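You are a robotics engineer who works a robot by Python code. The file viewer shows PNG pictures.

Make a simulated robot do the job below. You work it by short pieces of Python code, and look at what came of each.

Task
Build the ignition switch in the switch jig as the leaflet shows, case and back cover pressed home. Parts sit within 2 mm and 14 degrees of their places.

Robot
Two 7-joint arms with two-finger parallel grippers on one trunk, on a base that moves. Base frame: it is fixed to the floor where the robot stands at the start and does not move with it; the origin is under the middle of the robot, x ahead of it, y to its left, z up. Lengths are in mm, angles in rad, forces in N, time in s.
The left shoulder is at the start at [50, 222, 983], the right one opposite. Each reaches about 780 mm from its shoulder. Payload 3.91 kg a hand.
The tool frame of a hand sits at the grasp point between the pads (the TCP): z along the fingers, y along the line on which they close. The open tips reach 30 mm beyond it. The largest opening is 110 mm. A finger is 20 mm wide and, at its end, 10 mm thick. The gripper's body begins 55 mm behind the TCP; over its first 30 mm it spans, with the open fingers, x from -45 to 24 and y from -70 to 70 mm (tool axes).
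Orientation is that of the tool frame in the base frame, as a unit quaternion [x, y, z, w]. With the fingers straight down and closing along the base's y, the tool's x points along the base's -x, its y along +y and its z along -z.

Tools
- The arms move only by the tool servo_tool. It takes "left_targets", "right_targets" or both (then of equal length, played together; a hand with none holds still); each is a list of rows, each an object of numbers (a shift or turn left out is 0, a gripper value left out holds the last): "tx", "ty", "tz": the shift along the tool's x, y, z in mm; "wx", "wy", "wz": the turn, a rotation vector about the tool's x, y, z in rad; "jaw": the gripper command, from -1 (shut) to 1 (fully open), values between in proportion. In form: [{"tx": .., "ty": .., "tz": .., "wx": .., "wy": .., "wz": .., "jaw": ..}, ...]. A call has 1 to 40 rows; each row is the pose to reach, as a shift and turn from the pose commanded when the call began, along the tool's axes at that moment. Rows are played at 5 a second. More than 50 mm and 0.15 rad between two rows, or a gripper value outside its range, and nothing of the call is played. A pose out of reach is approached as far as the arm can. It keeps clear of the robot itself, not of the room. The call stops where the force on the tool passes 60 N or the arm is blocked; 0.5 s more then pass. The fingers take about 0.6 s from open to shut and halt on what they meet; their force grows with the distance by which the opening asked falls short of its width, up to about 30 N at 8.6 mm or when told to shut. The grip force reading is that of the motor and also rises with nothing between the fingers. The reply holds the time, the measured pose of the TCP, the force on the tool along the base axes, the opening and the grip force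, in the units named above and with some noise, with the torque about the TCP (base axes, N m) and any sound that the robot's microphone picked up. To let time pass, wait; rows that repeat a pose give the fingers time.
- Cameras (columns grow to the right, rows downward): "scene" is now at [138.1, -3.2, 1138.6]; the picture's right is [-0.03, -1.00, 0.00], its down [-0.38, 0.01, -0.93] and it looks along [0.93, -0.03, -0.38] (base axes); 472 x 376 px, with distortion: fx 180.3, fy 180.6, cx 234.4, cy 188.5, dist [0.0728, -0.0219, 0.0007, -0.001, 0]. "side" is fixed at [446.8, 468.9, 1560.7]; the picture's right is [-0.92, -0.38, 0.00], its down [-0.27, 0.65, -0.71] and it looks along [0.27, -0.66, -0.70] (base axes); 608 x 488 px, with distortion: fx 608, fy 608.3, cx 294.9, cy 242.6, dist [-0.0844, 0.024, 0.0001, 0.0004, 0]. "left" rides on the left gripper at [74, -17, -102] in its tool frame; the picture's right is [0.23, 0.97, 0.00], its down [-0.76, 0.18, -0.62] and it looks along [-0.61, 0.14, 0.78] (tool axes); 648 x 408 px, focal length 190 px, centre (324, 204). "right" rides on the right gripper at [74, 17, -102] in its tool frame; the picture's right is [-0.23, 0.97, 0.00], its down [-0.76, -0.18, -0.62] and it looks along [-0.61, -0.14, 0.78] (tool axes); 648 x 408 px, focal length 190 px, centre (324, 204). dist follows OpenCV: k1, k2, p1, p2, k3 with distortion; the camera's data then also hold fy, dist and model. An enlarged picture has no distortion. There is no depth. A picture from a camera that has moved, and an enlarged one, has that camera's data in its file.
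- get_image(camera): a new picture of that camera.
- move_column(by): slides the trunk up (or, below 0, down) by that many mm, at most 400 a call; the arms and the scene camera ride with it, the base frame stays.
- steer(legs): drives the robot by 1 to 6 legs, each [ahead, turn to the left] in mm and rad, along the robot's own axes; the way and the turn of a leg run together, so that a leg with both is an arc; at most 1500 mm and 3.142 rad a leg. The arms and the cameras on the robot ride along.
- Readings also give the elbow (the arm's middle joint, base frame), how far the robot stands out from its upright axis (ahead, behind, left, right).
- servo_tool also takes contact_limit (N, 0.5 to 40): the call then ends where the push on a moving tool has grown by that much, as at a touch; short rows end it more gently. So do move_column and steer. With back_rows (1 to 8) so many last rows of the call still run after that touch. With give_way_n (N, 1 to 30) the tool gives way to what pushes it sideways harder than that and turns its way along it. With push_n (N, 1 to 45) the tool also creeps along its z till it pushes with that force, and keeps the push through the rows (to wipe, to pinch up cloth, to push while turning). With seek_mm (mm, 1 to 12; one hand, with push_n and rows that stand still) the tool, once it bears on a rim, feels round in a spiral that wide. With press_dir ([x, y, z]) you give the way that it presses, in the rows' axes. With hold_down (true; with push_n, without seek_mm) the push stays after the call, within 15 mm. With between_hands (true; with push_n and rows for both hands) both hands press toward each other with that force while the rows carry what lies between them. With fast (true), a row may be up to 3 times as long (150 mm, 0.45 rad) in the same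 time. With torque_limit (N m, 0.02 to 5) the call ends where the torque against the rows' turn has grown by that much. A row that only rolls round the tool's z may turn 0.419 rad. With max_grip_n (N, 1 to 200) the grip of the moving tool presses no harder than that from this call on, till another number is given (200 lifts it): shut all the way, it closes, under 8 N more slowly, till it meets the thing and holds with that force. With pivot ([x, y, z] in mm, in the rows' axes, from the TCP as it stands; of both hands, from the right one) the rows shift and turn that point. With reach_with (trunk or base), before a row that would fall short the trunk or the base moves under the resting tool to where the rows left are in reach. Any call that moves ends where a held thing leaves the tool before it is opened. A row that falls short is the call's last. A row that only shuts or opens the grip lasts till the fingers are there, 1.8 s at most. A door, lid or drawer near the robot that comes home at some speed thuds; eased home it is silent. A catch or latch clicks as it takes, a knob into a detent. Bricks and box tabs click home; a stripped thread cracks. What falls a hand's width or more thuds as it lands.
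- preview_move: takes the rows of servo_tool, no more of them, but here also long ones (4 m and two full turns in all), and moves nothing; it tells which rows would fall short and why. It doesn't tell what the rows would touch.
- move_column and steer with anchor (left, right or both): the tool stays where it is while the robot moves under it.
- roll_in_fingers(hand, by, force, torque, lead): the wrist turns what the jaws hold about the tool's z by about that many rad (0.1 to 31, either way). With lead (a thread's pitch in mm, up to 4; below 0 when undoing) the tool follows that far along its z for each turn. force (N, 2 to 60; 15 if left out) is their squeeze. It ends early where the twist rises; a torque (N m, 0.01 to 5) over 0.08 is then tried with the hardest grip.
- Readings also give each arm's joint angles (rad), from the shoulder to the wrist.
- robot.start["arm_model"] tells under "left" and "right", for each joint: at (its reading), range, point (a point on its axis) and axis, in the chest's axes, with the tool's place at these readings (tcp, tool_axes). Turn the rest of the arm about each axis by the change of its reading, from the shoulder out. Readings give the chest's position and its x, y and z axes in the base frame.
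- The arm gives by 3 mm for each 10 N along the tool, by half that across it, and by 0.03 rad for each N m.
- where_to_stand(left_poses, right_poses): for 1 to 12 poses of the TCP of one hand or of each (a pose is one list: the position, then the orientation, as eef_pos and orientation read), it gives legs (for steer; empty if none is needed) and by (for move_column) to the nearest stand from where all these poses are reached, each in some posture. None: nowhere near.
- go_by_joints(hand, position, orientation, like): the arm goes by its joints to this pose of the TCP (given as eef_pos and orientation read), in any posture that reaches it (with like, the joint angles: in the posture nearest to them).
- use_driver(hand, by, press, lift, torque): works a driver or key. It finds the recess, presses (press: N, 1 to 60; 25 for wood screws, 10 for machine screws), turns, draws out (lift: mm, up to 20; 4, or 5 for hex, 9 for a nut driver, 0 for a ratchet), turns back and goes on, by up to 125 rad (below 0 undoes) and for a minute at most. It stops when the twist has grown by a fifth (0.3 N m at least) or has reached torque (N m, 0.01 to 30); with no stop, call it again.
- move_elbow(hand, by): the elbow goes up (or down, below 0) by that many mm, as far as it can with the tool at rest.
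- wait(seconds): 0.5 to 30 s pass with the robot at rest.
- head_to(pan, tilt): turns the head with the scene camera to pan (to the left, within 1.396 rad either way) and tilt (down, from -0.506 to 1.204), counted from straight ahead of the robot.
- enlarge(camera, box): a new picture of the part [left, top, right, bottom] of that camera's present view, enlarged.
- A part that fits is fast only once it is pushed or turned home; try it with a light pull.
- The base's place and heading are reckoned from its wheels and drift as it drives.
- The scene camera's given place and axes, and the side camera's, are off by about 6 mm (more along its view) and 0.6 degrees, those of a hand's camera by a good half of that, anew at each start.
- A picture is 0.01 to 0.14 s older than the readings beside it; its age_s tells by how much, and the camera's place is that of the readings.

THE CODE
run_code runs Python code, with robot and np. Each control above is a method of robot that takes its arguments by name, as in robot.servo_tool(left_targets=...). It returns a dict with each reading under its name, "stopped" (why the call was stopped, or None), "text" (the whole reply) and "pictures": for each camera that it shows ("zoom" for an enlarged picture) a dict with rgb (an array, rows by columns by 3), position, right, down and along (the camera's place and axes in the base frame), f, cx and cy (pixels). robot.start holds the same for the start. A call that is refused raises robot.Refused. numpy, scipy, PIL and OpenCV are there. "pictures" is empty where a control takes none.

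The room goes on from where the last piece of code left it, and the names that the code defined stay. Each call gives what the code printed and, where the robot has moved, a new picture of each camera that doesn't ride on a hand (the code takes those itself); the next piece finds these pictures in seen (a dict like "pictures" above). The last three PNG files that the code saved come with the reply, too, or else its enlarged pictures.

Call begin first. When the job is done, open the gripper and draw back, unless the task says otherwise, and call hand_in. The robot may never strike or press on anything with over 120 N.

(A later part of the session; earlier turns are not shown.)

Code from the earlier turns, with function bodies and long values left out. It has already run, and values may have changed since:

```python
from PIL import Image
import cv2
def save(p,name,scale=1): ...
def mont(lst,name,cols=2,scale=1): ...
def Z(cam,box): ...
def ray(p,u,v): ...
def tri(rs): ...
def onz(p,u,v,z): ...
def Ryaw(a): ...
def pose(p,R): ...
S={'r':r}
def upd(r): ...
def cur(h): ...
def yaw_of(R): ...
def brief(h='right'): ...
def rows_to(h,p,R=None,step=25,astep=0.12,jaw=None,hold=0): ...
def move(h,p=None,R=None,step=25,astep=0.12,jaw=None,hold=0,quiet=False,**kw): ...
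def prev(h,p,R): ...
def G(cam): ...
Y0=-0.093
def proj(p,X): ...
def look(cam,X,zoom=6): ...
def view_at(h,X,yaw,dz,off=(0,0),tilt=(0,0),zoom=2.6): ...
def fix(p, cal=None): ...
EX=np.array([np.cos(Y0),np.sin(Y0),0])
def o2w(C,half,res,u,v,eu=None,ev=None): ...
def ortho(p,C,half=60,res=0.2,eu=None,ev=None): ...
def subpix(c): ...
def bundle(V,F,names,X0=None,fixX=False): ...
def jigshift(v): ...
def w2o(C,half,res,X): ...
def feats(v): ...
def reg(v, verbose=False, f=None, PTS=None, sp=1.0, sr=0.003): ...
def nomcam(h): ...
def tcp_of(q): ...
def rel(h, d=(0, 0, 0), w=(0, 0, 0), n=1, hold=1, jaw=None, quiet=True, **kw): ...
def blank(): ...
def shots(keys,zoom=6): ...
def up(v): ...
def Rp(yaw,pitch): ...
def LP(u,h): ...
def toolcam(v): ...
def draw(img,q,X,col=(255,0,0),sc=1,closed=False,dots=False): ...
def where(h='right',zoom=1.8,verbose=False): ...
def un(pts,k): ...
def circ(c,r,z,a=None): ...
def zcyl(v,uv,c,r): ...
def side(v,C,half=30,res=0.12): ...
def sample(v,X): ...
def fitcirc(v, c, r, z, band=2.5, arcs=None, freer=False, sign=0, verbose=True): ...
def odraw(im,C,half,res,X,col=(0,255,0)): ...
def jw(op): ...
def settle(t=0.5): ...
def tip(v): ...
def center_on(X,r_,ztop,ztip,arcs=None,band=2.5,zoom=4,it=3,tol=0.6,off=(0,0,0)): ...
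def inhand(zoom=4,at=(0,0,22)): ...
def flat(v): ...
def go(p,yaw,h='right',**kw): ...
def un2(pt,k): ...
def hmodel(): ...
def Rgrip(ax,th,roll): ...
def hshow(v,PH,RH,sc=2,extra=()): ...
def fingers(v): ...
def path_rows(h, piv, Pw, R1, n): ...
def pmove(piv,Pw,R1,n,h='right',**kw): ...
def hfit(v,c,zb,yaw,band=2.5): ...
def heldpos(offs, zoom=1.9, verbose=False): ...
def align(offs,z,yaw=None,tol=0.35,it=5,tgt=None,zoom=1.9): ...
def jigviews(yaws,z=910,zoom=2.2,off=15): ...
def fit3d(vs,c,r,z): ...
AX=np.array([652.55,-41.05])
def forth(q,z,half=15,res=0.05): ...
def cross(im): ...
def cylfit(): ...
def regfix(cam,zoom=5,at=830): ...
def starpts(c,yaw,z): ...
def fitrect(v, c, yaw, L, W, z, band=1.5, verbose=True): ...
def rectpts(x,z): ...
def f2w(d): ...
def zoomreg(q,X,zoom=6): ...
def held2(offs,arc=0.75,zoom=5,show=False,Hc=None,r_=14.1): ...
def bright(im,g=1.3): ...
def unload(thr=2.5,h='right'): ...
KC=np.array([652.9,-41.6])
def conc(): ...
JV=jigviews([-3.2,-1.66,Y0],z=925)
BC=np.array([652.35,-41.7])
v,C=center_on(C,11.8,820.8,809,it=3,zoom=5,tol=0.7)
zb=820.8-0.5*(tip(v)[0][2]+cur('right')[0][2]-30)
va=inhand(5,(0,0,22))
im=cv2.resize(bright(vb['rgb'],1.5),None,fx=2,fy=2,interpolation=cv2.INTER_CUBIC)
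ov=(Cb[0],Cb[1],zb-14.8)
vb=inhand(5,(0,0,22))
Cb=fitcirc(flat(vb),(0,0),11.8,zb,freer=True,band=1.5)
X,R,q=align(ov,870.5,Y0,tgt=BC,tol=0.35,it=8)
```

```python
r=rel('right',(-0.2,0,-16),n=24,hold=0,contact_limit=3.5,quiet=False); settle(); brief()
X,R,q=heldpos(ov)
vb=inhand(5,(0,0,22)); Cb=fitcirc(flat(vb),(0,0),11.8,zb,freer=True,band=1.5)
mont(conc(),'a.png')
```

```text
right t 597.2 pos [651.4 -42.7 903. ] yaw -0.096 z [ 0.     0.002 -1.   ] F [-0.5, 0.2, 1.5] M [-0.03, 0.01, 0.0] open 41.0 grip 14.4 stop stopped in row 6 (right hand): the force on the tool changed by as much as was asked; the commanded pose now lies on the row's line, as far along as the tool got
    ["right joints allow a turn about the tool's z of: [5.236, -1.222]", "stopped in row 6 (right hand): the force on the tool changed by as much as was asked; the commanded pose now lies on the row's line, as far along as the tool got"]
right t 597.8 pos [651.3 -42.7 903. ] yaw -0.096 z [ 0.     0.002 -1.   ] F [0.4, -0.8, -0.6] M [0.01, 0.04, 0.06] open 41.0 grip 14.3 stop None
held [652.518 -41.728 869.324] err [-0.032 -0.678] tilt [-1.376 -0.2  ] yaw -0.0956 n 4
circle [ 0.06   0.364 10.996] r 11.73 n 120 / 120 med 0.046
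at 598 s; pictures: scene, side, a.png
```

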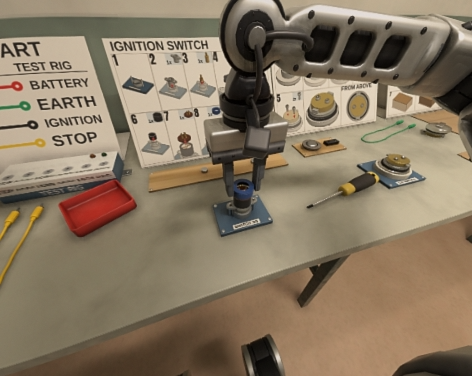

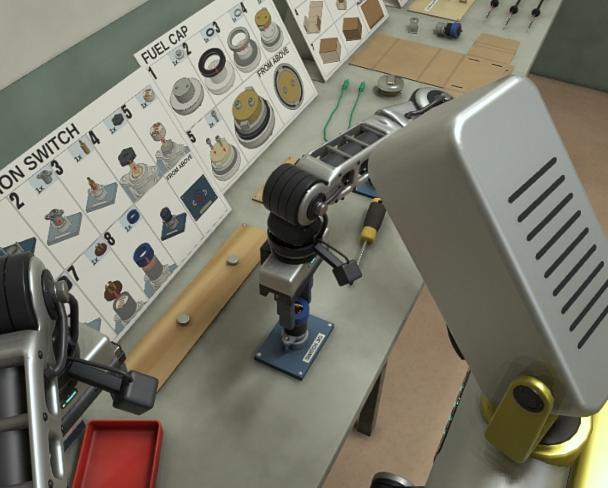

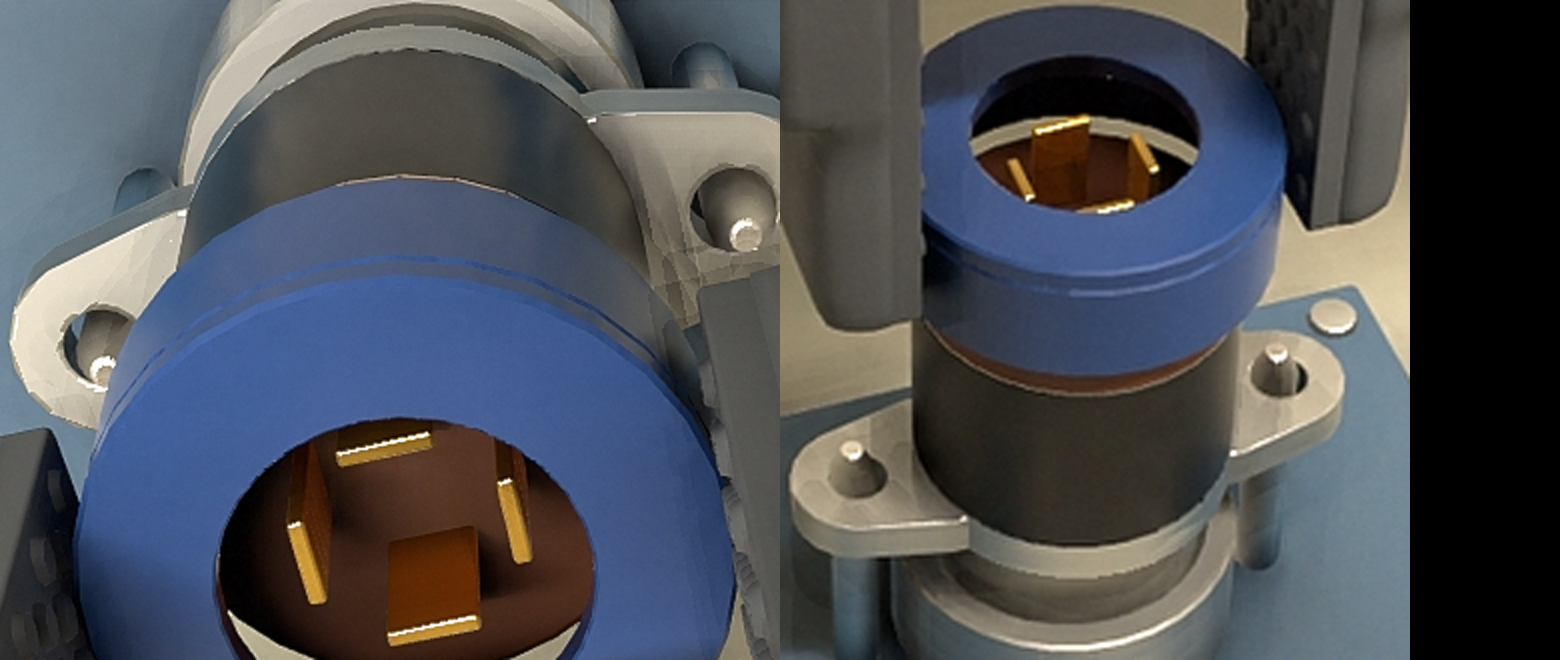

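```python
zb=10.2
Cb=fitcirc(flat(vb),(0,0),11.8,zb,freer=True,band=1.5); ov=(Cb[0],Cb[1],zb-14.8)
rel('right',(0,0,2)); settle()
X,R,q=align(ov,870.3,None,tgt=BC-EX[:2]*0.1,tol=0.3,it=8)
r=rel('right',(0,0,-16),n=24,hold=0,contact_limit=3.5,quiet=False); settle(); brief()
X,R,q=heldpos(ov)
mont(conc(),'a.png')
```

```text
circle [ 0.538  0.247 10.2  ] r 11.80 n 120 / 120 med 0.047
held [653.053 -41.785 870.408] err [ 0.503 -0.735] tilt [ 0.201 -0.276] yaw -0.0961 n 4
held [652.359 -42.21  870.06 ] err [-0.191 -1.16 ] tilt [-0.761  1.05 ] yaw -0.0964 n 4
held [652.327 -42.176 870.155] err [-0.223 -1.126] tilt [-0.675  1.001] yaw -0.0961 n 4
held [652.668 -41.215 870.144] err [ 0.118 -0.165] tilt [0.283 0.841] yaw -0.0964 n 4
held [651.35  -41.765 870.371] err [-1.2   -0.715] tilt [-0.071  0.787] yaw -0.0960 n 4
held [652.589 -41.118 870.358] err [ 0.039 -0.068] tilt [0.913 0.868] yaw -0.0955 n 4
held [652.275 -42.18  870.06 ] err [-0.275 -1.13 ] tilt [1.049 0.33 ] yaw -0.0965 n 4
held [652.255 -42.071 870.017] err [-0.295 -1.021] tilt [1.144 0.405] yaw -0.0964 n 4
right t 607.9 pos [650.2 -41.8 902.8] yaw -0.096 z [ 0.     0.002 -1.   ] F [0.5, 0.2, 0.7] M [0.0, 0.01, -0.01] open 41.0 grip 13.9 stop stopped in row 7 (right hand): the force on the tool changed by as much as was asked; the commanded pose now lies on the row's line, as far along as the tool got
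    ["right joints allow a turn about the tool's z of: [5.236, -1.222]", "stopped in row 7 (right hand): the force on the tool changed by as much as was asked; the commanded pose now lies on the row's line, as far along as the tool got"]
right t 608.4 pos [650.2 -41.7 902.9] yaw -0.096 z [ 0.     0.002 -1.   ] F [-0.4, 0.2, -0.4] M [0.0, -0.04, 0.01] open 41.0 grip 14.2 stop None
held [652.096 -41.587 867.549] err [-0.454 -0.537] tilt [-1.284  0.95 ] yaw -0.0960 n 4
at 608 s; pictures: scene, side, a.png
```

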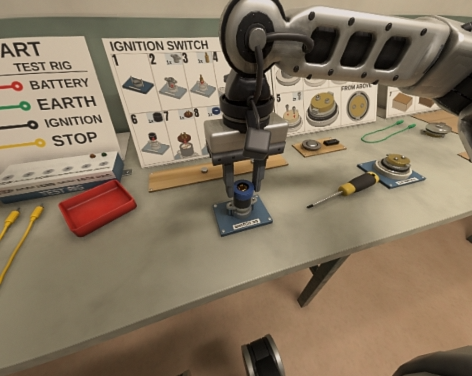

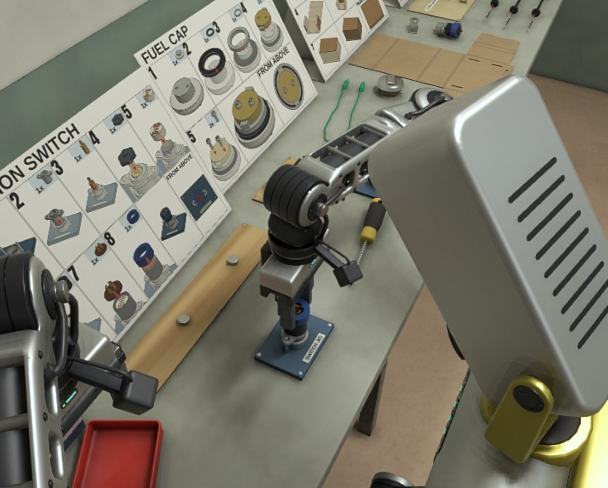

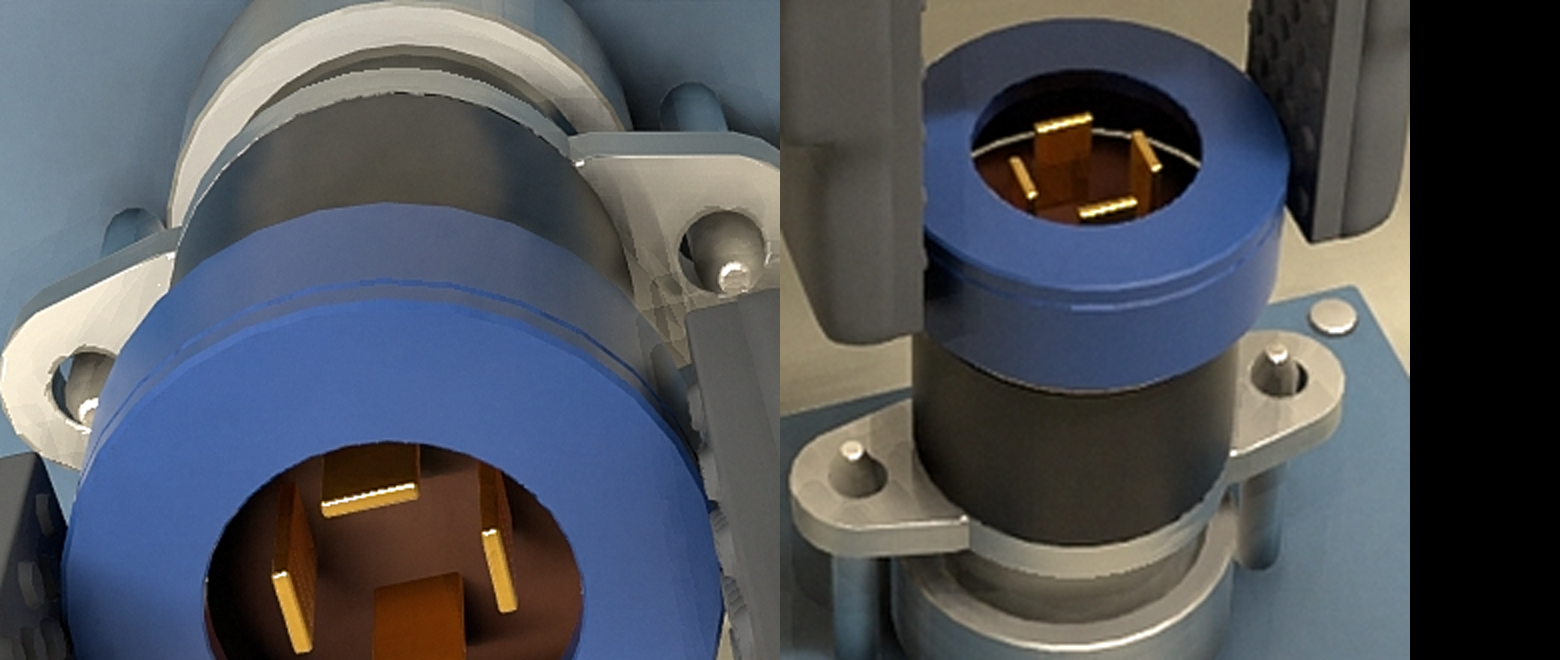

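```python
r=upd(robot.servo_tool(right_targets=[{'tz':0}]*8,push_n=6,give_way_n=2)); brief(); settle(); brief()
X,R,q=heldpos(ov)
vb=inhand(5,(0,0,22)); Cb=fitcirc(flat(vb),(0,0),11.8,zb,freer=True,band=1.5)
mont(conc(),'a.png')
```

```text
right t 610.1 pos [650.4 -42.  890.3] yaw -0.096 z [ 0.     0.004 -1.   ] F [-1.1, 0.4, 7.5] M [-0.03, 0.1, 0.0] open 41.0 grip 14.2 stop None
    ["right joints allow a turn about the tool's z of: [5.236, -1.222]", 'heard: snap']
right t 610.6 pos [650.3 -42.  890.3] yaw -0.096 z [ 0.     0.002 -1.   ] F [0.4, 0.3, 6.7] M [0.01, 0.02, 0.02] open 41.0 grip 14.0 stop None
held [651.79  -41.313 856.708] err [-0.76  -0.263] tilt [2.983 2.349] yaw -0.0957 n 4
circle [ 0.562  0.226 10.2  ] r 11.88 n 120 / 120 med 0.072
at 611 s; pictures: scene, side, a.png
```

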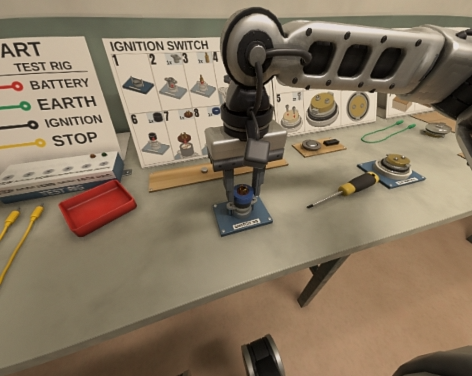

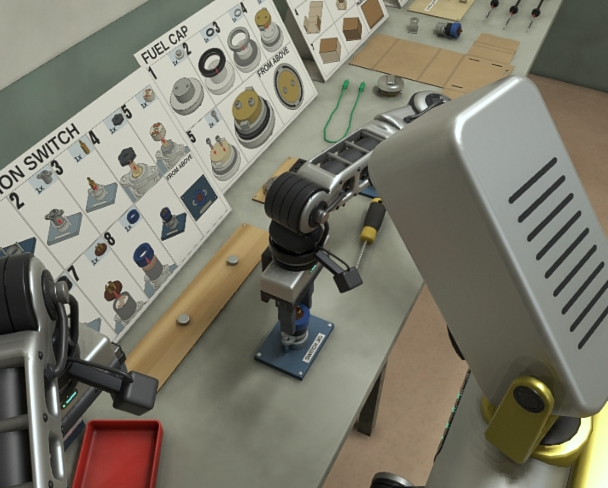

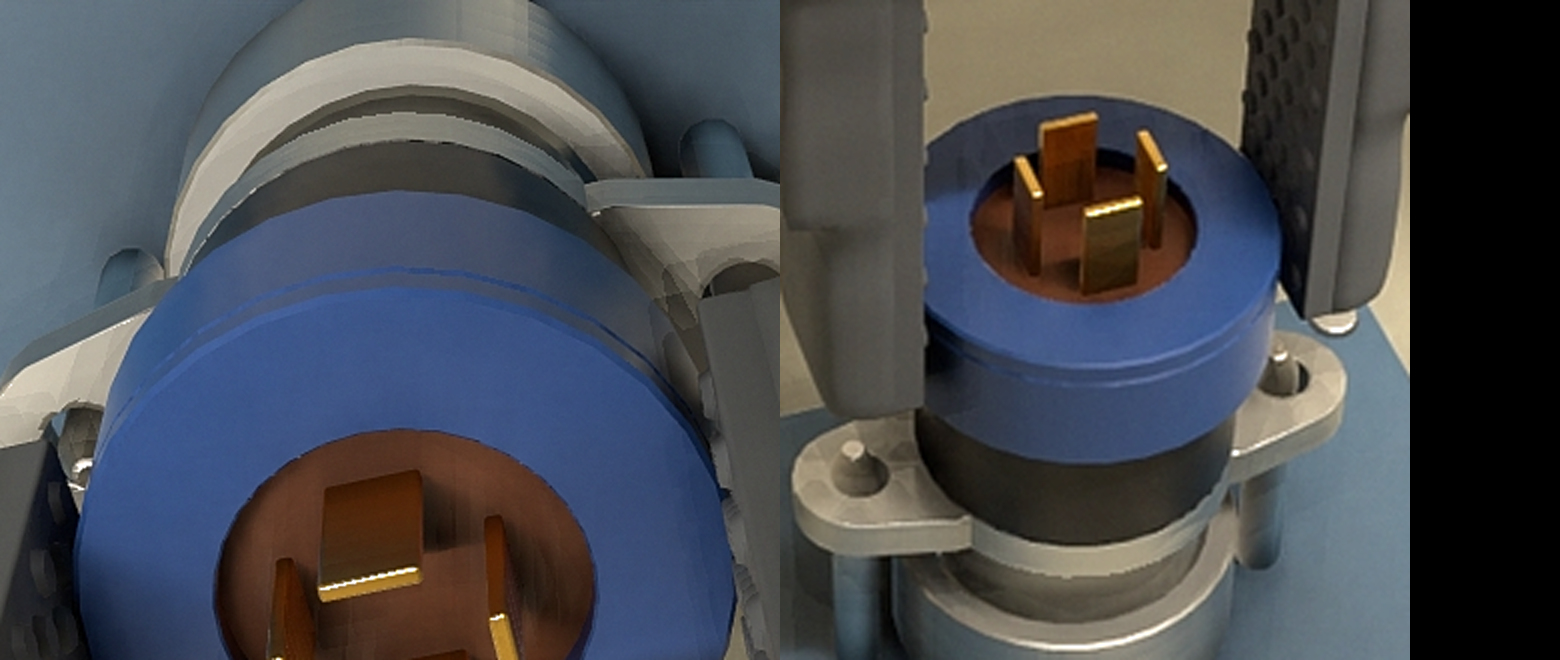

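```python
rel('right',jaw=-1,hold=2,max_grip_n=24)
r=upd(robot.servo_tool(right_targets=[{'tz':0}]*8,push_n=22)); brief(); X,R,q=heldpos(ov)
unload(3.0)
s0_=look('scene',[*AX,850]); X,R,q=heldpos(ov)
rel('right',(0,0,3),n=5,contact_limit=6,quiet=False); settle(); X,R,q=heldpos(ov)
s1_=look('scene',[*AX,850])
r=upd(robot.servo_tool(right_targets=[{'tz':0}]*8,push_n=12)); brief(); X,R,q=heldpos(ov)
unload(3.0)
s2_=look('scene',[*AX,850])
mont([cv2.resize(bright(s['rgb'][100:350,120:350],1.5),None,fx=2.2,fy=2.2,interpolation=cv2.INTER_CUBIC) for s in(s0_,s1_,s2_)],'a.png',cols=3)
```

```text
right t 613.1 pos [650.3 -42.1 890. ] yaw -0.096 z [ 0.002  0.002 -1.   ] F [-1.6, 0.8, 22.9] M [-0.01, 0.11, -0.01] open 40.6 grip 23.6 stop None
    ["right joints allow a turn about the tool's z of: [5.236, -1.222]", 'heard: pop']
held [651.889 -41.422 856.324] err [-0.661 -0.372] tilt [5.664 2.877] yaw -0.0952 n 4
  fz 21.7 [650.4 -42.2 890. ]
  fz 14.8 [650.4 -41.8 890. ]
  fz 11.2 [650.5 -42.  890.1]
  fz 6.3 [650.5 -42.1 890.1]
  fz 5.0 [650.5 -42.3 890.2]
  fz 2.2 [650.4 -42.5 890.2]
held [651.707 -41.928 856.572] err [-0.843 -0.878] tilt [1.866 1.586] yaw -0.0962 n 4
right t 620.0 pos [650.6 -42.1 893.5] yaw -0.096 z [-0.002  0.    -1.   ] F [0.7, 0.8, 0.4] M [0.0, -0.02, 0.01] open 40.6 grip 23.2 stop None
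    ["right joints allow a turn about the tool's z of: [5.236, -1.222]"]
held [651.943 -41.865 857.941] err [-0.607 -0.815] tilt [-1.107  0.128] yaw -0.0965 n 4
right t 622.3 pos [649.8 -42.9 891. ] yaw -0.098 z [ 0.004 -0.    -1.   ] F [0.1, 0.7, 13.1] M [-0.02, 0.05, 0.01] open 40.6 grip 23.7 stop None
    ["right joints allow a turn about the tool's z of: [5.236, -1.222]"]
held [651.819 -41.794 856.461] err [-0.731 -0.744] tilt [4.164 1.473] yaw -0.0968 n 4
  fz 12.3 [649.8 -42.9 891. ]
  fz 8.5 [649.9 -43.  891. ]
  fz 6.4 [650.  -42.8 891. ]
  fz 4.8 [649.9 -43.  891.1]
  fz 2.5 [650.  -42.8 891. ]
at 627 s; pictures: scene, side, a.png
```

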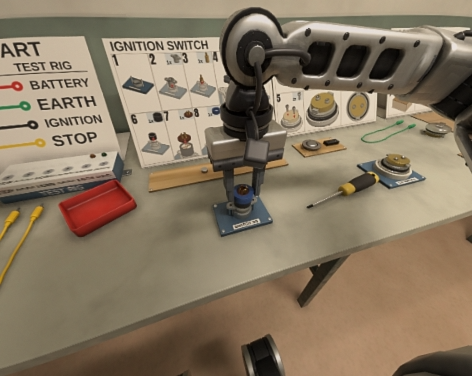

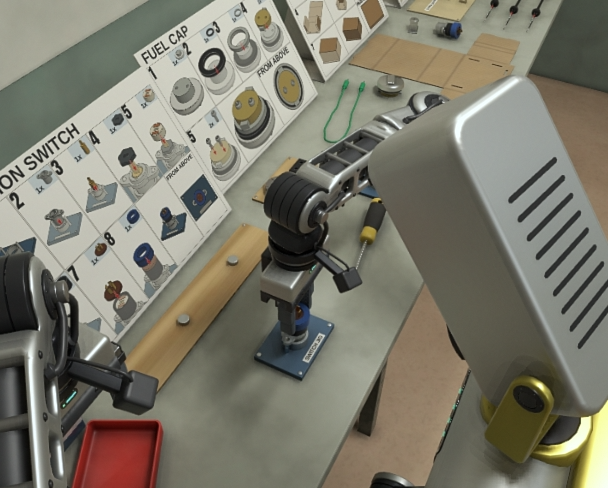

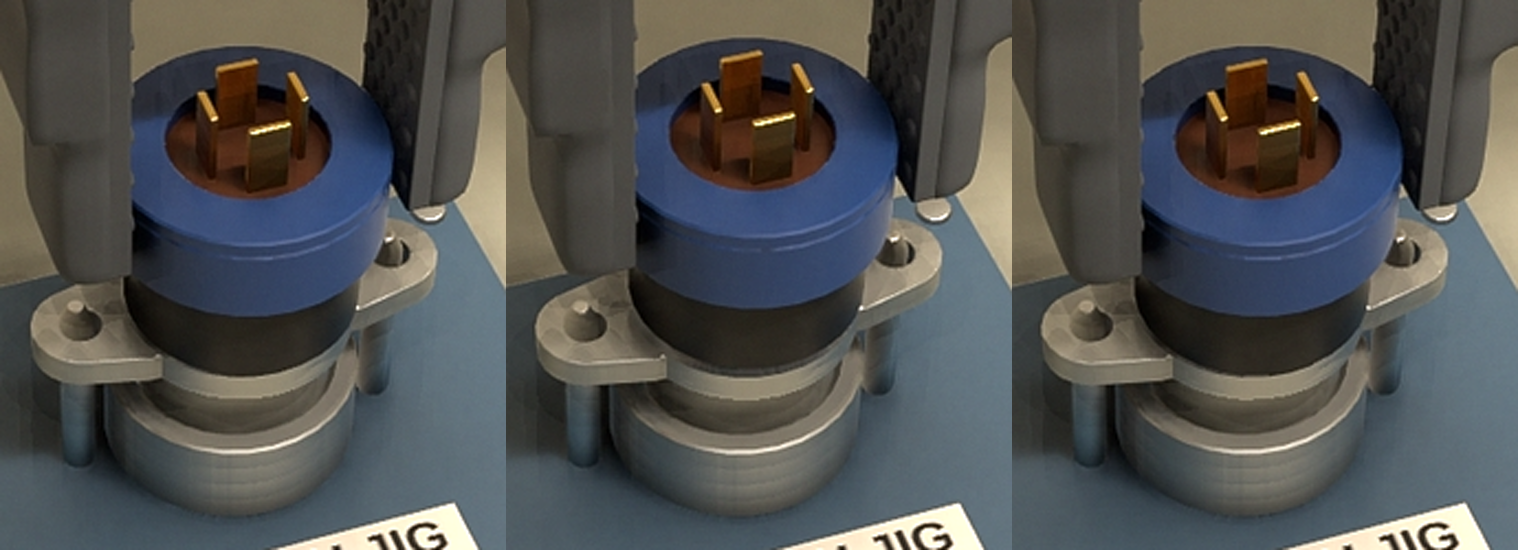

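```python
rel('right',jaw=-1,hold=2,max_grip_n=16,quiet=False)
rel('right',(0.5,0.3,4.5),n=7,contact_limit=6,quiet=False); settle(); brief(); X,R,q=heldpos(ov)
s1_=look('scene',[*AX,850])
r=rel('right',(0,0,-6),n=10,hold=0,contact_limit=3,quiet=False); X,R,q=heldpos(ov)
for pn in (8,12,15,18):
    r=upd(robot.servo_tool(right_targets=[{'tz':0}]*6,push_n=pn,give_way_n=2)); brief(); X,R,q=heldpos(ov)
    if 'snap' in r['text']: break
s2_=look('scene',[*AX,850])
mont([cv2.resize(bright(s['rgb'][90:350,120:350],1.5),None,fx=2.6,fy=2.6,interpolation=cv2.INTER_CUBIC) for s in(s1_,s2_)],'a.png',cols=2)
```

```text
right t 627.5 pos [649.8 -43.1 891.1] yaw -0.096 z [ 0.002  0.002 -1.   ] F [1.5, 2.0, 3.2] M [0.04, -0.01, -0.03] open 40.7 grip 15.5 stop None
    ["right joints allow a turn about the tool's z of: [5.236, -1.222]"]
right t 629.3 pos [649.7 -42.6 895.5] yaw -0.096 z [ 0.  0. -1.] F [0.4, 0.8, -0.1] M [0.02, 0.04, 0.01] open 40.7 grip 14.9 stop None
    ["right joints allow a turn about the tool's z of: [5.236, -1.222]"]
right t 629.8 pos [649.7 -42.5 895.5] yaw -0.096 z [ 0.  0. -1.] F [0.5, 1.0, -0.7] M [0.04, 0.0, 0.0] open 40.7 grip 15.4 stop None
held [651.869 -41.842 859.766] err [-0.681 -0.792] tilt [ 0.284 -0.034] yaw -0.0976 n 4
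right t 632.4 pos [650.8 -40.9 891.2] yaw -0.096 z [-0.    -0.002 -1.   ] F [0.1, 0.2, 0.5] M [-0.03, 0.03, 0.01] open 40.7 grip 15.7 stop stopped in row 10 (right hand): the force on the tool changed by as much as was asked; the commanded pose now lies on the row's line, as far along as the tool got
    ["right joints allow a turn about the tool's z of: [5.236, -1.222]", "stopped in row 10 (right hand): the force on the tool changed by as much as was asked; the commanded pose now lies on the row's line, as far along as the tool got"]
held [652.46  -41.743 856.476] err [-0.09  -0.693] tilt [-1.957 -0.637] yaw -0.0965 n 4
right t 633.8 pos [650.8 -40.8 891.1] yaw -0.096 z [ 0.002 -0.    -1.   ] F [-1.2, -0.9, 6.0] M [-0.03, 0.01, -0.01] open 40.7 grip 15.4 stop None
    ["right joints allow a turn about the tool's z of: [5.236, -1.222]"]
held [652.461 -41.681 856.508] err [-0.089 -0.631] tilt [-0.114 -0.61 ] yaw -0.0966 n 4
right t 635.3 pos [650.7 -40.6 891. ] yaw -0.096 z [ 0.004 -0.    -1.   ] F [-1.3, -1.4, 13.0] M [-0.09, 0.05, 0.01] open 40.7 grip 15.2 stop None
    ["right joints allow a turn about the tool's z of: [5.236, -1.222]"]
held [652.374 -41.542 856.575] err [-0.176 -0.492] tilt [ 3.727 -0.728] yaw -0.0970 n 4
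right t 636.7 pos [650.8 -40.5 891. ] yaw -0.096 z [ 0.004 -0.    -1.   ] F [-0.9, -0.7, 13.0] M [-0.04, 0.06, -0.02] open 40.7 grip 15.3 stop None
    ["right joints allow a turn about the tool's z of: [5.236, -1.222]"]
held [652.477 -41.406 856.534] err [-0.073 -0.356] tilt [ 3.769 -0.61 ] yaw -0.0972 n 4
right t 638.1 pos [650.8 -40.6 890.9] yaw -0.098 z [ 0.008  0.004 -1.   ] F [-1.1, 0.3, 16.7] M [0.0, -0.01, -0.02] open 40.7 grip 15.6 stop None
    ["right joints allow a turn about the tool's z of: [5.236, -1.222]"]
held [652.681 -41.457 856.317] err [ 0.131 -0.407] tilt [7.152 2.58 ] yaw -0.0965 n 4
at 638 s; pictures: scene, side, a.png
```

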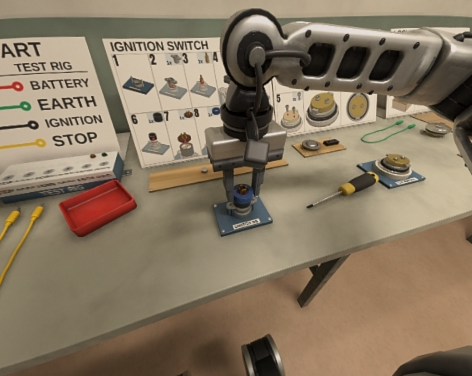

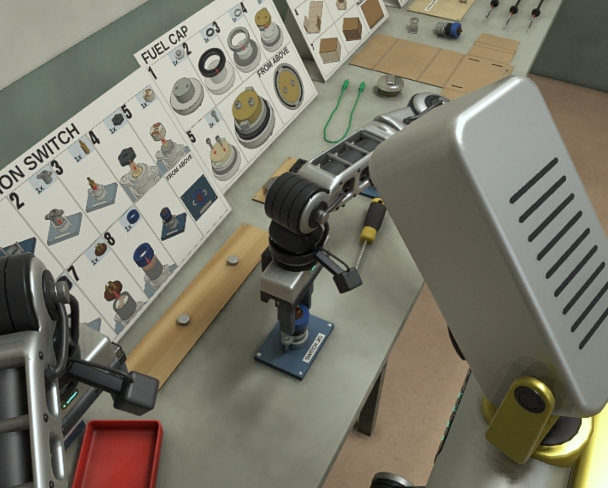

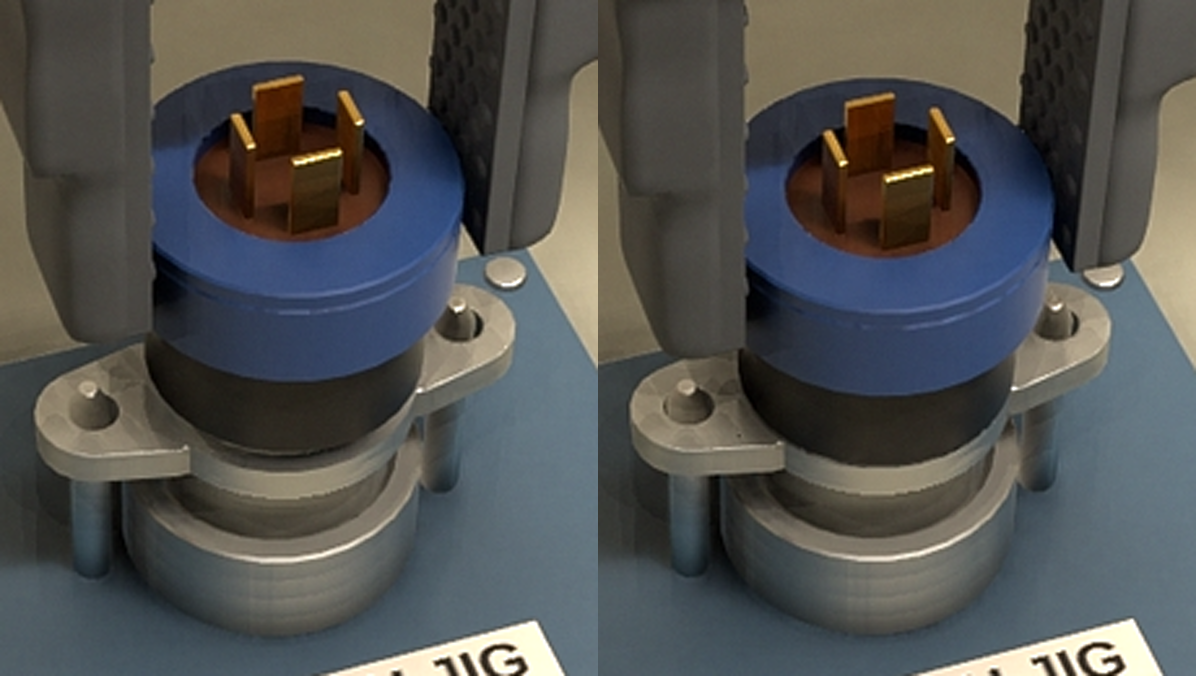

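```python
def upd(r):
    if 'right_eef_pos' in r: S['r']=r
    for l in r['text'].split('\n'):
        if l.startswith('heard'): print('  >>>',r.get('time'),l)
    return r
unload(3.0)
rel('right',(0,0,11),n=12,contact_limit=5,quiet=False); settle(); X,R,q=heldpos(ov)
s1_=look('scene',[*AX,850])
r=rel('right',(0,0,-13),n=18,hold=0,contact_limit=3,quiet=False); settle(); X,R,q=heldpos(ov)
s2_=look('scene',[*AX,850])
mont([cv2.resize(bright(s['rgb'][70:350,120:350],1.5),None,fx=2.6,fy=2.6,interpolation=cv2.INTER_CUBIC) for s in(s1_,s2_)],'a.png',cols=2)
```

```text
fz 17.8 [650.8 -40.6 890.9]
  fz 13.8 [651.  -40.4 890.9]
  fz 8.1 [651.  -40.6 891. ]
  fz 6.4 [651.1 -40.4 891. ]
  fz 3.9 [651.1 -40.7 891. ]
  fz 2.2 [651.1 -40.5 891.1]
right t 646.4 pos [649.4 -42.7 901.5] yaw -0.096 z [ 0.     0.002 -1.   ] F [-0.2, -0.2, -0.5] M [0.01, -0.03, -0.02] open 40.7 grip 15.4 stop None
    ["right joints allow a turn about the tool's z of: [5.236, -1.222]"]
held [652.441 -41.79  865.971] err [-0.109 -0.74 ] tilt [ 0.411 -0.535] yaw -0.0968 n 4
right t 650.9 pos [650.7 -41.8 891.1] yaw -0.096 z [ 0.     0.002 -1.   ] F [0.6, 0.6, -0.3] M [0.02, 0.0, 0.0] open 40.7 grip 15.6 stop stopped in row 17 (right hand): the force on the tool changed by as much as was asked; the commanded pose now lies on the row's line, as far along as the tool got
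    ["right joints allow a turn about the tool's z of: [5.236, -1.222]", "stopped in row 17 (right hand): the force on the tool changed by as much as was asked; the commanded pose now lies on the row's line, as far along as the tool got"]
held [652.471 -41.818 856.431] err [-0.079 -0.768] tilt [-0.162  0.478] yaw -0.0961 n 4
at 651 s; pictures: scene, side, a.png
```

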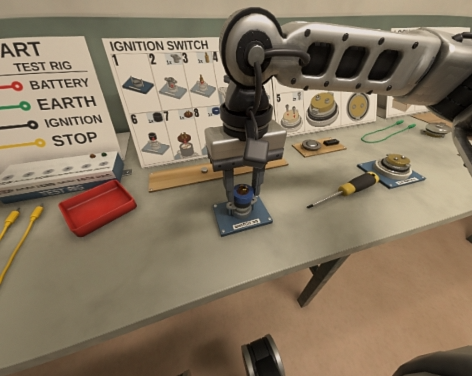

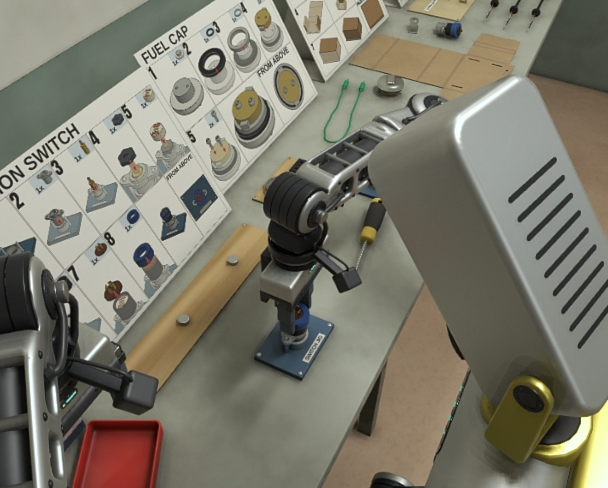

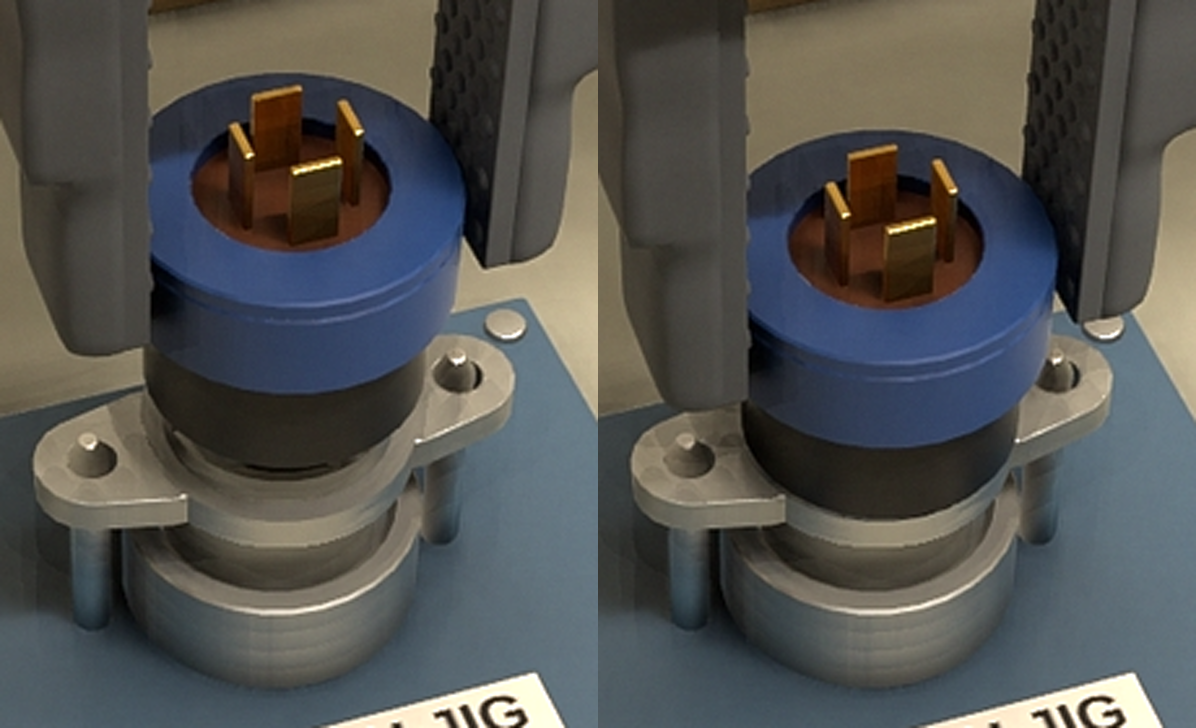

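```python
for pn in (8,12,16,20):
    r=upd(robot.servo_tool(right_targets=[{'tz':0}]*6,push_n=pn,give_way_n=2)); brief(); X,R,q=heldpos(ov)
    if 'snap' in r['text']: break
blank()
```

```text
right t 652.8 pos [650.6 -41.7 891. ] yaw -0.096 z [ 0.002  0.002 -1.   ] F [0.0, -0.7, 7.4] M [-0.04, -0.01, -0.02] open 40.7 grip 16.0 stop None
    ["right joints allow a turn about the tool's z of: [5.236, -1.222]"]
held [652.468 -41.672 856.257] err [-0.082 -0.622] tilt [ 3.52  -1.968] yaw -0.0977 n 4
right t 654.2 pos [650.6 -41.5 890.9] yaw -0.098 z [ 0.002 -0.    -1.   ] F [-1.2, -2.2, 13.5] M [-0.04, 0.03, -0.01] open 40.7 grip 15.4 stop None
    ["right joints allow a turn about the tool's z of: [5.236, -1.222]"]
held [652.539 -41.522 856.131] err [-0.011 -0.472] tilt [ 5.507 -2.169] yaw -0.0974 n 4
right t 655.6 pos [650.7 -41.4 890.9] yaw -0.098 z [ 0.004 -0.002 -1.   ] F [-0.4, -2.4, 17.4] M [-0.1, 0.05, 0.0] open 40.7 grip 15.7 stop None
    ["right joints allow a turn about the tool's z of: [5.236, -1.222]"]
held [652.597 -41.444 856.621] err [ 0.047 -0.394] tilt [ 6.055 -0.151] yaw -0.0969 n 4
right t 657.0 pos [650.8 -41.5 890.8] yaw -0.098 z [ 0.006  0.004 -1.   ] F [-0.4, -0.5, 20.1] M [-0.05, 0.02, -0.01] open 40.7 grip 15.7 stop None
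    ["right joints allow a turn about the tool's z of: [4.887, -1.222]"]
held [652.808 -41.491 856.276] err [ 0.258 -0.441] tilt [9.312 3.183] yaw -0.0966 n 4
at 657 s; pictures: scene, side, none.png
```

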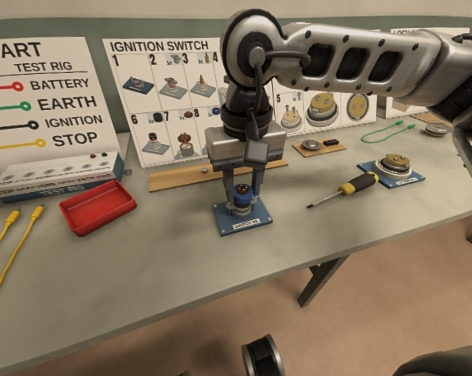

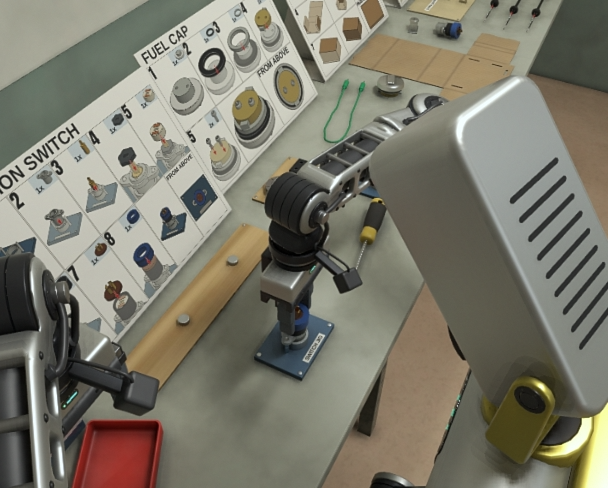

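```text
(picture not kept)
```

```python
unload(2.5)
rel('right',jaw=jw(46),hold=3); rel('right',jaw=jw(58),hold=2)
rel('right',(0,0,27),n=6); rel('right',jaw=jw(4),hold=3); settle()
X,R,q=align((0,0.3,0),884,Y0,tgt=BC,tol=0.7,it=3)
r=rel('right',(0,0,-7),n=10,hold=0,contact_limit=2.5,quiet=False); X,R,q=heldpos((0,0.3,0))
for pn in (7,11,15):
    r=upd(robot.servo_tool(right_targets=[{'tz':0}]*6,push_n=pn)); brief(); X,R,q=heldpos((0,0.3,0))
    if 'snap' in r['text']: break
save(look('scene',[*AX,860]),'a.png',2)
```

```text
fz 19.3 [650.8 -41.5 890.8]
  fz 15.1 [651.2 -41.3 891.4]
  fz 8.4 [651.4 -41.7 891.4]
  fz 6.7 [651.4 -41.8 891.5]
  fz 4.5 [651.5 -41.6 891.5]
  fz 3.1 [650.9 -41.8 891.5]
  fz 2.1 [650.9 -41.8 891.5]
held [651.376 -41.456 887.222] err [-1.174 -0.406] tilt [-2.155 -0.45 ] yaw -0.0950 n 5
held [652.074 -41.753 884.439] err [-0.476 -0.703] tilt [ 0.725 -0.251] yaw -0.0947 n 6
  >>> 674.8 heard: snap
right t 674.8 pos [650.7 -41.2 911.7] yaw -0.098 z [-0.002 -0.002 -1.   ] F [0.0, 0.0, -0.4] M [-0.03, -0.01, 0.01] open 3.3 grip 0.1 stop stopped in row 8 (right hand): the force on the tool changed by as much as was asked; the commanded pose now lies on the row's line, as far along as the tool got
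    ["right joints allow a turn about the tool's z of: [5.236, -1.222]", 'heard: snap', "stopped in row 8 (right hand): the force on the tool changed by as much as was asked; the commanded pose now lies on the row's line, as far along as the tool got"]
held [652.273 -41.449 880.734] err [-0.277 -0.399] tilt [ 1.041 -0.496] yaw -0.0949 n 6
right t 676.2 pos [650.6 -41.3 911.6] yaw -0.098 z [ 0.  0. -1.] F [-0.8, -0.1, 7.0] M [0.0, 0.0, -0.03] open 3.7 grip 0.1 stop None
    ["right joints allow a turn about the tool's z of: [5.236, -1.222]"]
held [652.205 -41.662 880.685] err [-0.345 -0.612] tilt [3.897 1.991] yaw -0.0958 n 6
right t 677.6 pos [650.5 -41.3 911.5] yaw -0.098 z [ 0.002  0.002 -1.   ] F [0.0, -1.1, 11.0] M [0.02, -0.03, -0.02] open 3.7 grip 1.1 stop None
    ["right joints allow a turn about the tool's z of: [5.236, -1.222]"]
held [652.198 -41.653 880.586] err [-0.352 -0.603] tilt [5.649 2.47 ] yaw -0.0955 n 6
right t 679.0 pos [650.5 -41.2 911.5] yaw -0.096 z [ 0.006 -0.    -1.   ] F [-0.9, -0.5, 15.0] M [-0.06, 0.04, -0.03] open 3.7 grip 0.0 stop None
    ["right joints allow a turn about the tool's z of: [5.236, -1.222]"]
held [652.299 -41.419 880.432] err [-0.251 -0.369] tilt [6.434 0.727] yaw -0.0963 n 6
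at 679 s; pictures: scene, side, a.png
```

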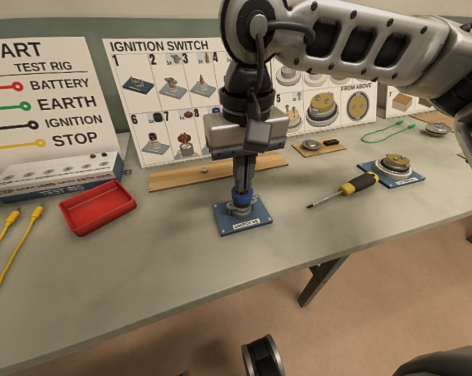

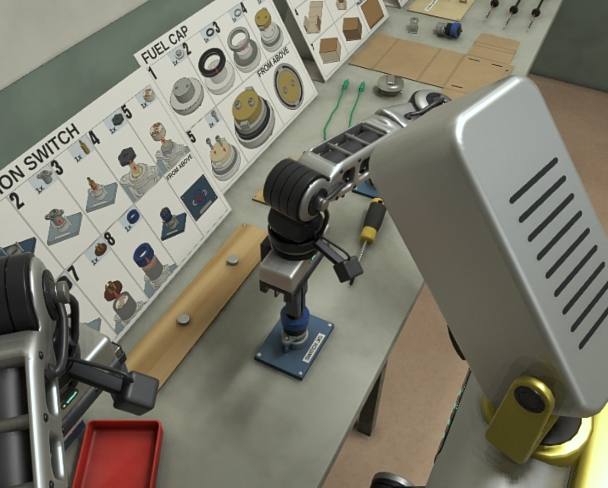

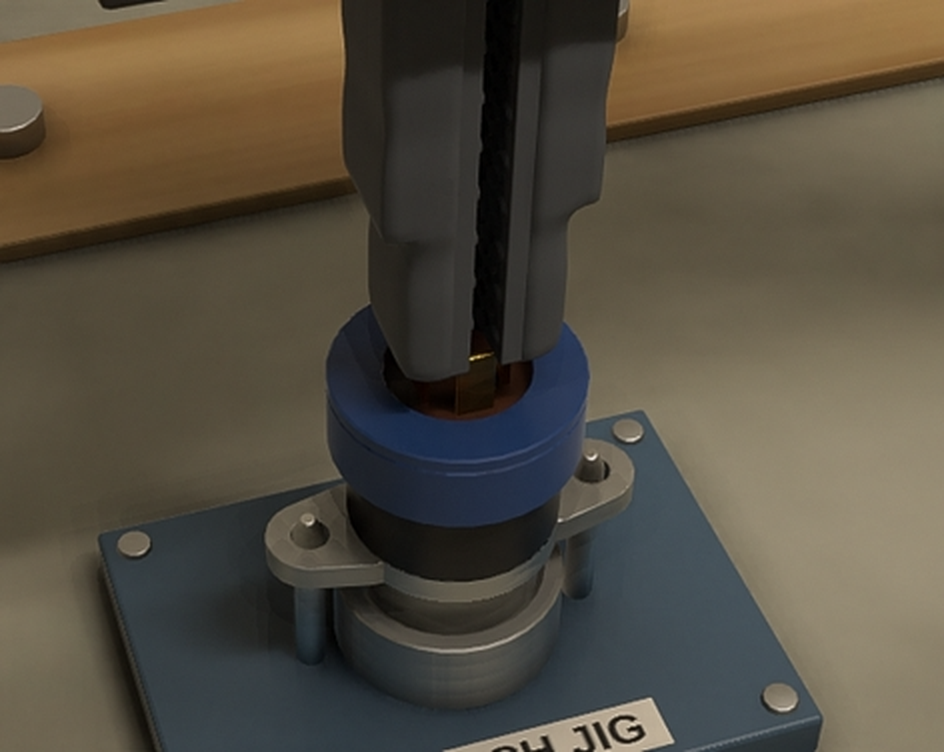

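```python
unload(2.5)
rel('right',(0,0,6),n=3); rel('right',jaw=jw(54),hold=3); settle()
X,R,q=heldpos((0,0.3,0))
rel('right',np.r_[BC-X[:2],861-X[2]],n=9,contact_limit=3); settle()
X,R,q=align((0,0.3,0),861,None,tgt=BC,tol=0.5,it=4)
rel('right',jaw=jw(45),hold=1,max_grip_n=5); rel('right',jaw=-1,hold=4,max_grip_n=9); settle(); brief()
s0_=look('scene',[*AX,850]); X,R,q=heldpos((0,0.3,0))
rel('right',(0,0,2.8),n=5,contact_limit=6,quiet=False); settle(1.5); brief(); X,R,q=heldpos((0,0.3,0))
s1_=look('scene',[*AX,850])
r=rel('right',(0,0,-4.5),n=9,hold=0,contact_limit=3,quiet=False); settle(); brief(); X,R,q=heldpos((0,0.3,0))
s2_=look('scene',[*AX,850])
mont([cv2.resize(bright(s['rgb'][100:350,120:350],1.5),None,fx=2.2,fy=2.2,interpolation=cv2.INTER_CUBIC) for s in(s0_,s1_,s2_)],'a.png',cols=3)
```

```text
fz 15.8 [650.5 -41.2 911.5]
  fz 8.3 [650.4 -41.5 911.6]
  fz 6.6 [650.6 -41.3 911.6]
  fz 5.4 [650.6 -41.2 911.6]
  fz 2.7 [651.5 -42.9 910.9]
  fz 2.4 [651.5 -42.9 910.9]
held [652.394 -42.268 885.881] err [-0.156 -1.218] tilt [-1.457 -2.04 ] yaw -0.0963 n 5
held [651.941 -42.139 860.635] err [-0.609 -1.089] tilt [-0.767 -0.761] yaw -0.0952 n 4
held [652.192 -41.009 861.16 ] err [-0.358  0.041] tilt [ 0.491 -2.395] yaw -0.0946 n 4
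held [653.167 -41.528 860.819] err [ 0.617 -0.478] tilt [ 0.491 -0.959] yaw -0.0953 n 4
held [652.331 -41.767 861.263] err [-0.219 -0.717] tilt [ 0.805 -0.861] yaw -0.0952 n 4
right t 696.5 pos [651.6 -42.5 891.4] yaw -0.094 z [ 0.  0. -1.] F [0.3, 1.0, -0.6] M [0.01, 0.01, 0.01] open 40.6 grip 8.7 stop None
held [652.33  -41.329 861.417] err [-0.22  -0.279] tilt [ 1.228 -0.14 ] yaw -0.0947 n 4
right t 697.9 pos [651.1 -41.1 893. ] yaw -0.094 z [ 0.  0. -1.] F [0.4, 0.4, -2.3] M [0.01, 0.02, 0.04] open 40.6 grip 8.2 stop None
    ["right joints allow a turn about the tool's z of: [5.236, -1.222]"]
right t 699.4 pos [651.2 -41.  893.4] yaw -0.094 z [ 0.002 -0.    -1.   ] F [0.3, -0.5, -1.9] M [0.01, 0.01, -0.01] open 40.6 grip 9.1 stop None
held [652.329 -41.404 863.243] err [-0.221 -0.354] tilt [-0.584  0.176] yaw -0.0945 n 4
right t 701.2 pos [651.8 -41.7 892.5] yaw -0.096 z [ 0.002  0.002 -1.   ] F [-0.1, 1.5, -0.4] M [0.01, -0.02, -0.03] open 40.6 grip 8.3 stop stopped in row 6 (right hand): the force on the tool changed by as much as was asked; the commanded pose now lies on the row's line, as far along as the tool got
    ["right joints allow a turn about the tool's z of: [5.236, -1.222]", "stopped in row 6 (right hand): the force on the tool changed by as much as was asked; the commanded pose now lies on the row's line, as far along as the tool got"]
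right t 701.7 pos [651.8 -41.8 892.5] yaw -0.094 z [ 0.002  0.002 -1.   ] F [0.7, 3.1, -0.2] M [0.12, -0.03, 0.0] open 40.6 grip 8.6 stop None
held [652.263 -41.519 861.404] err [-0.287 -0.469] tilt [1.432 2.385] yaw -0.0941 n 4
at 702 s; pictures: scene, side, a.png
```

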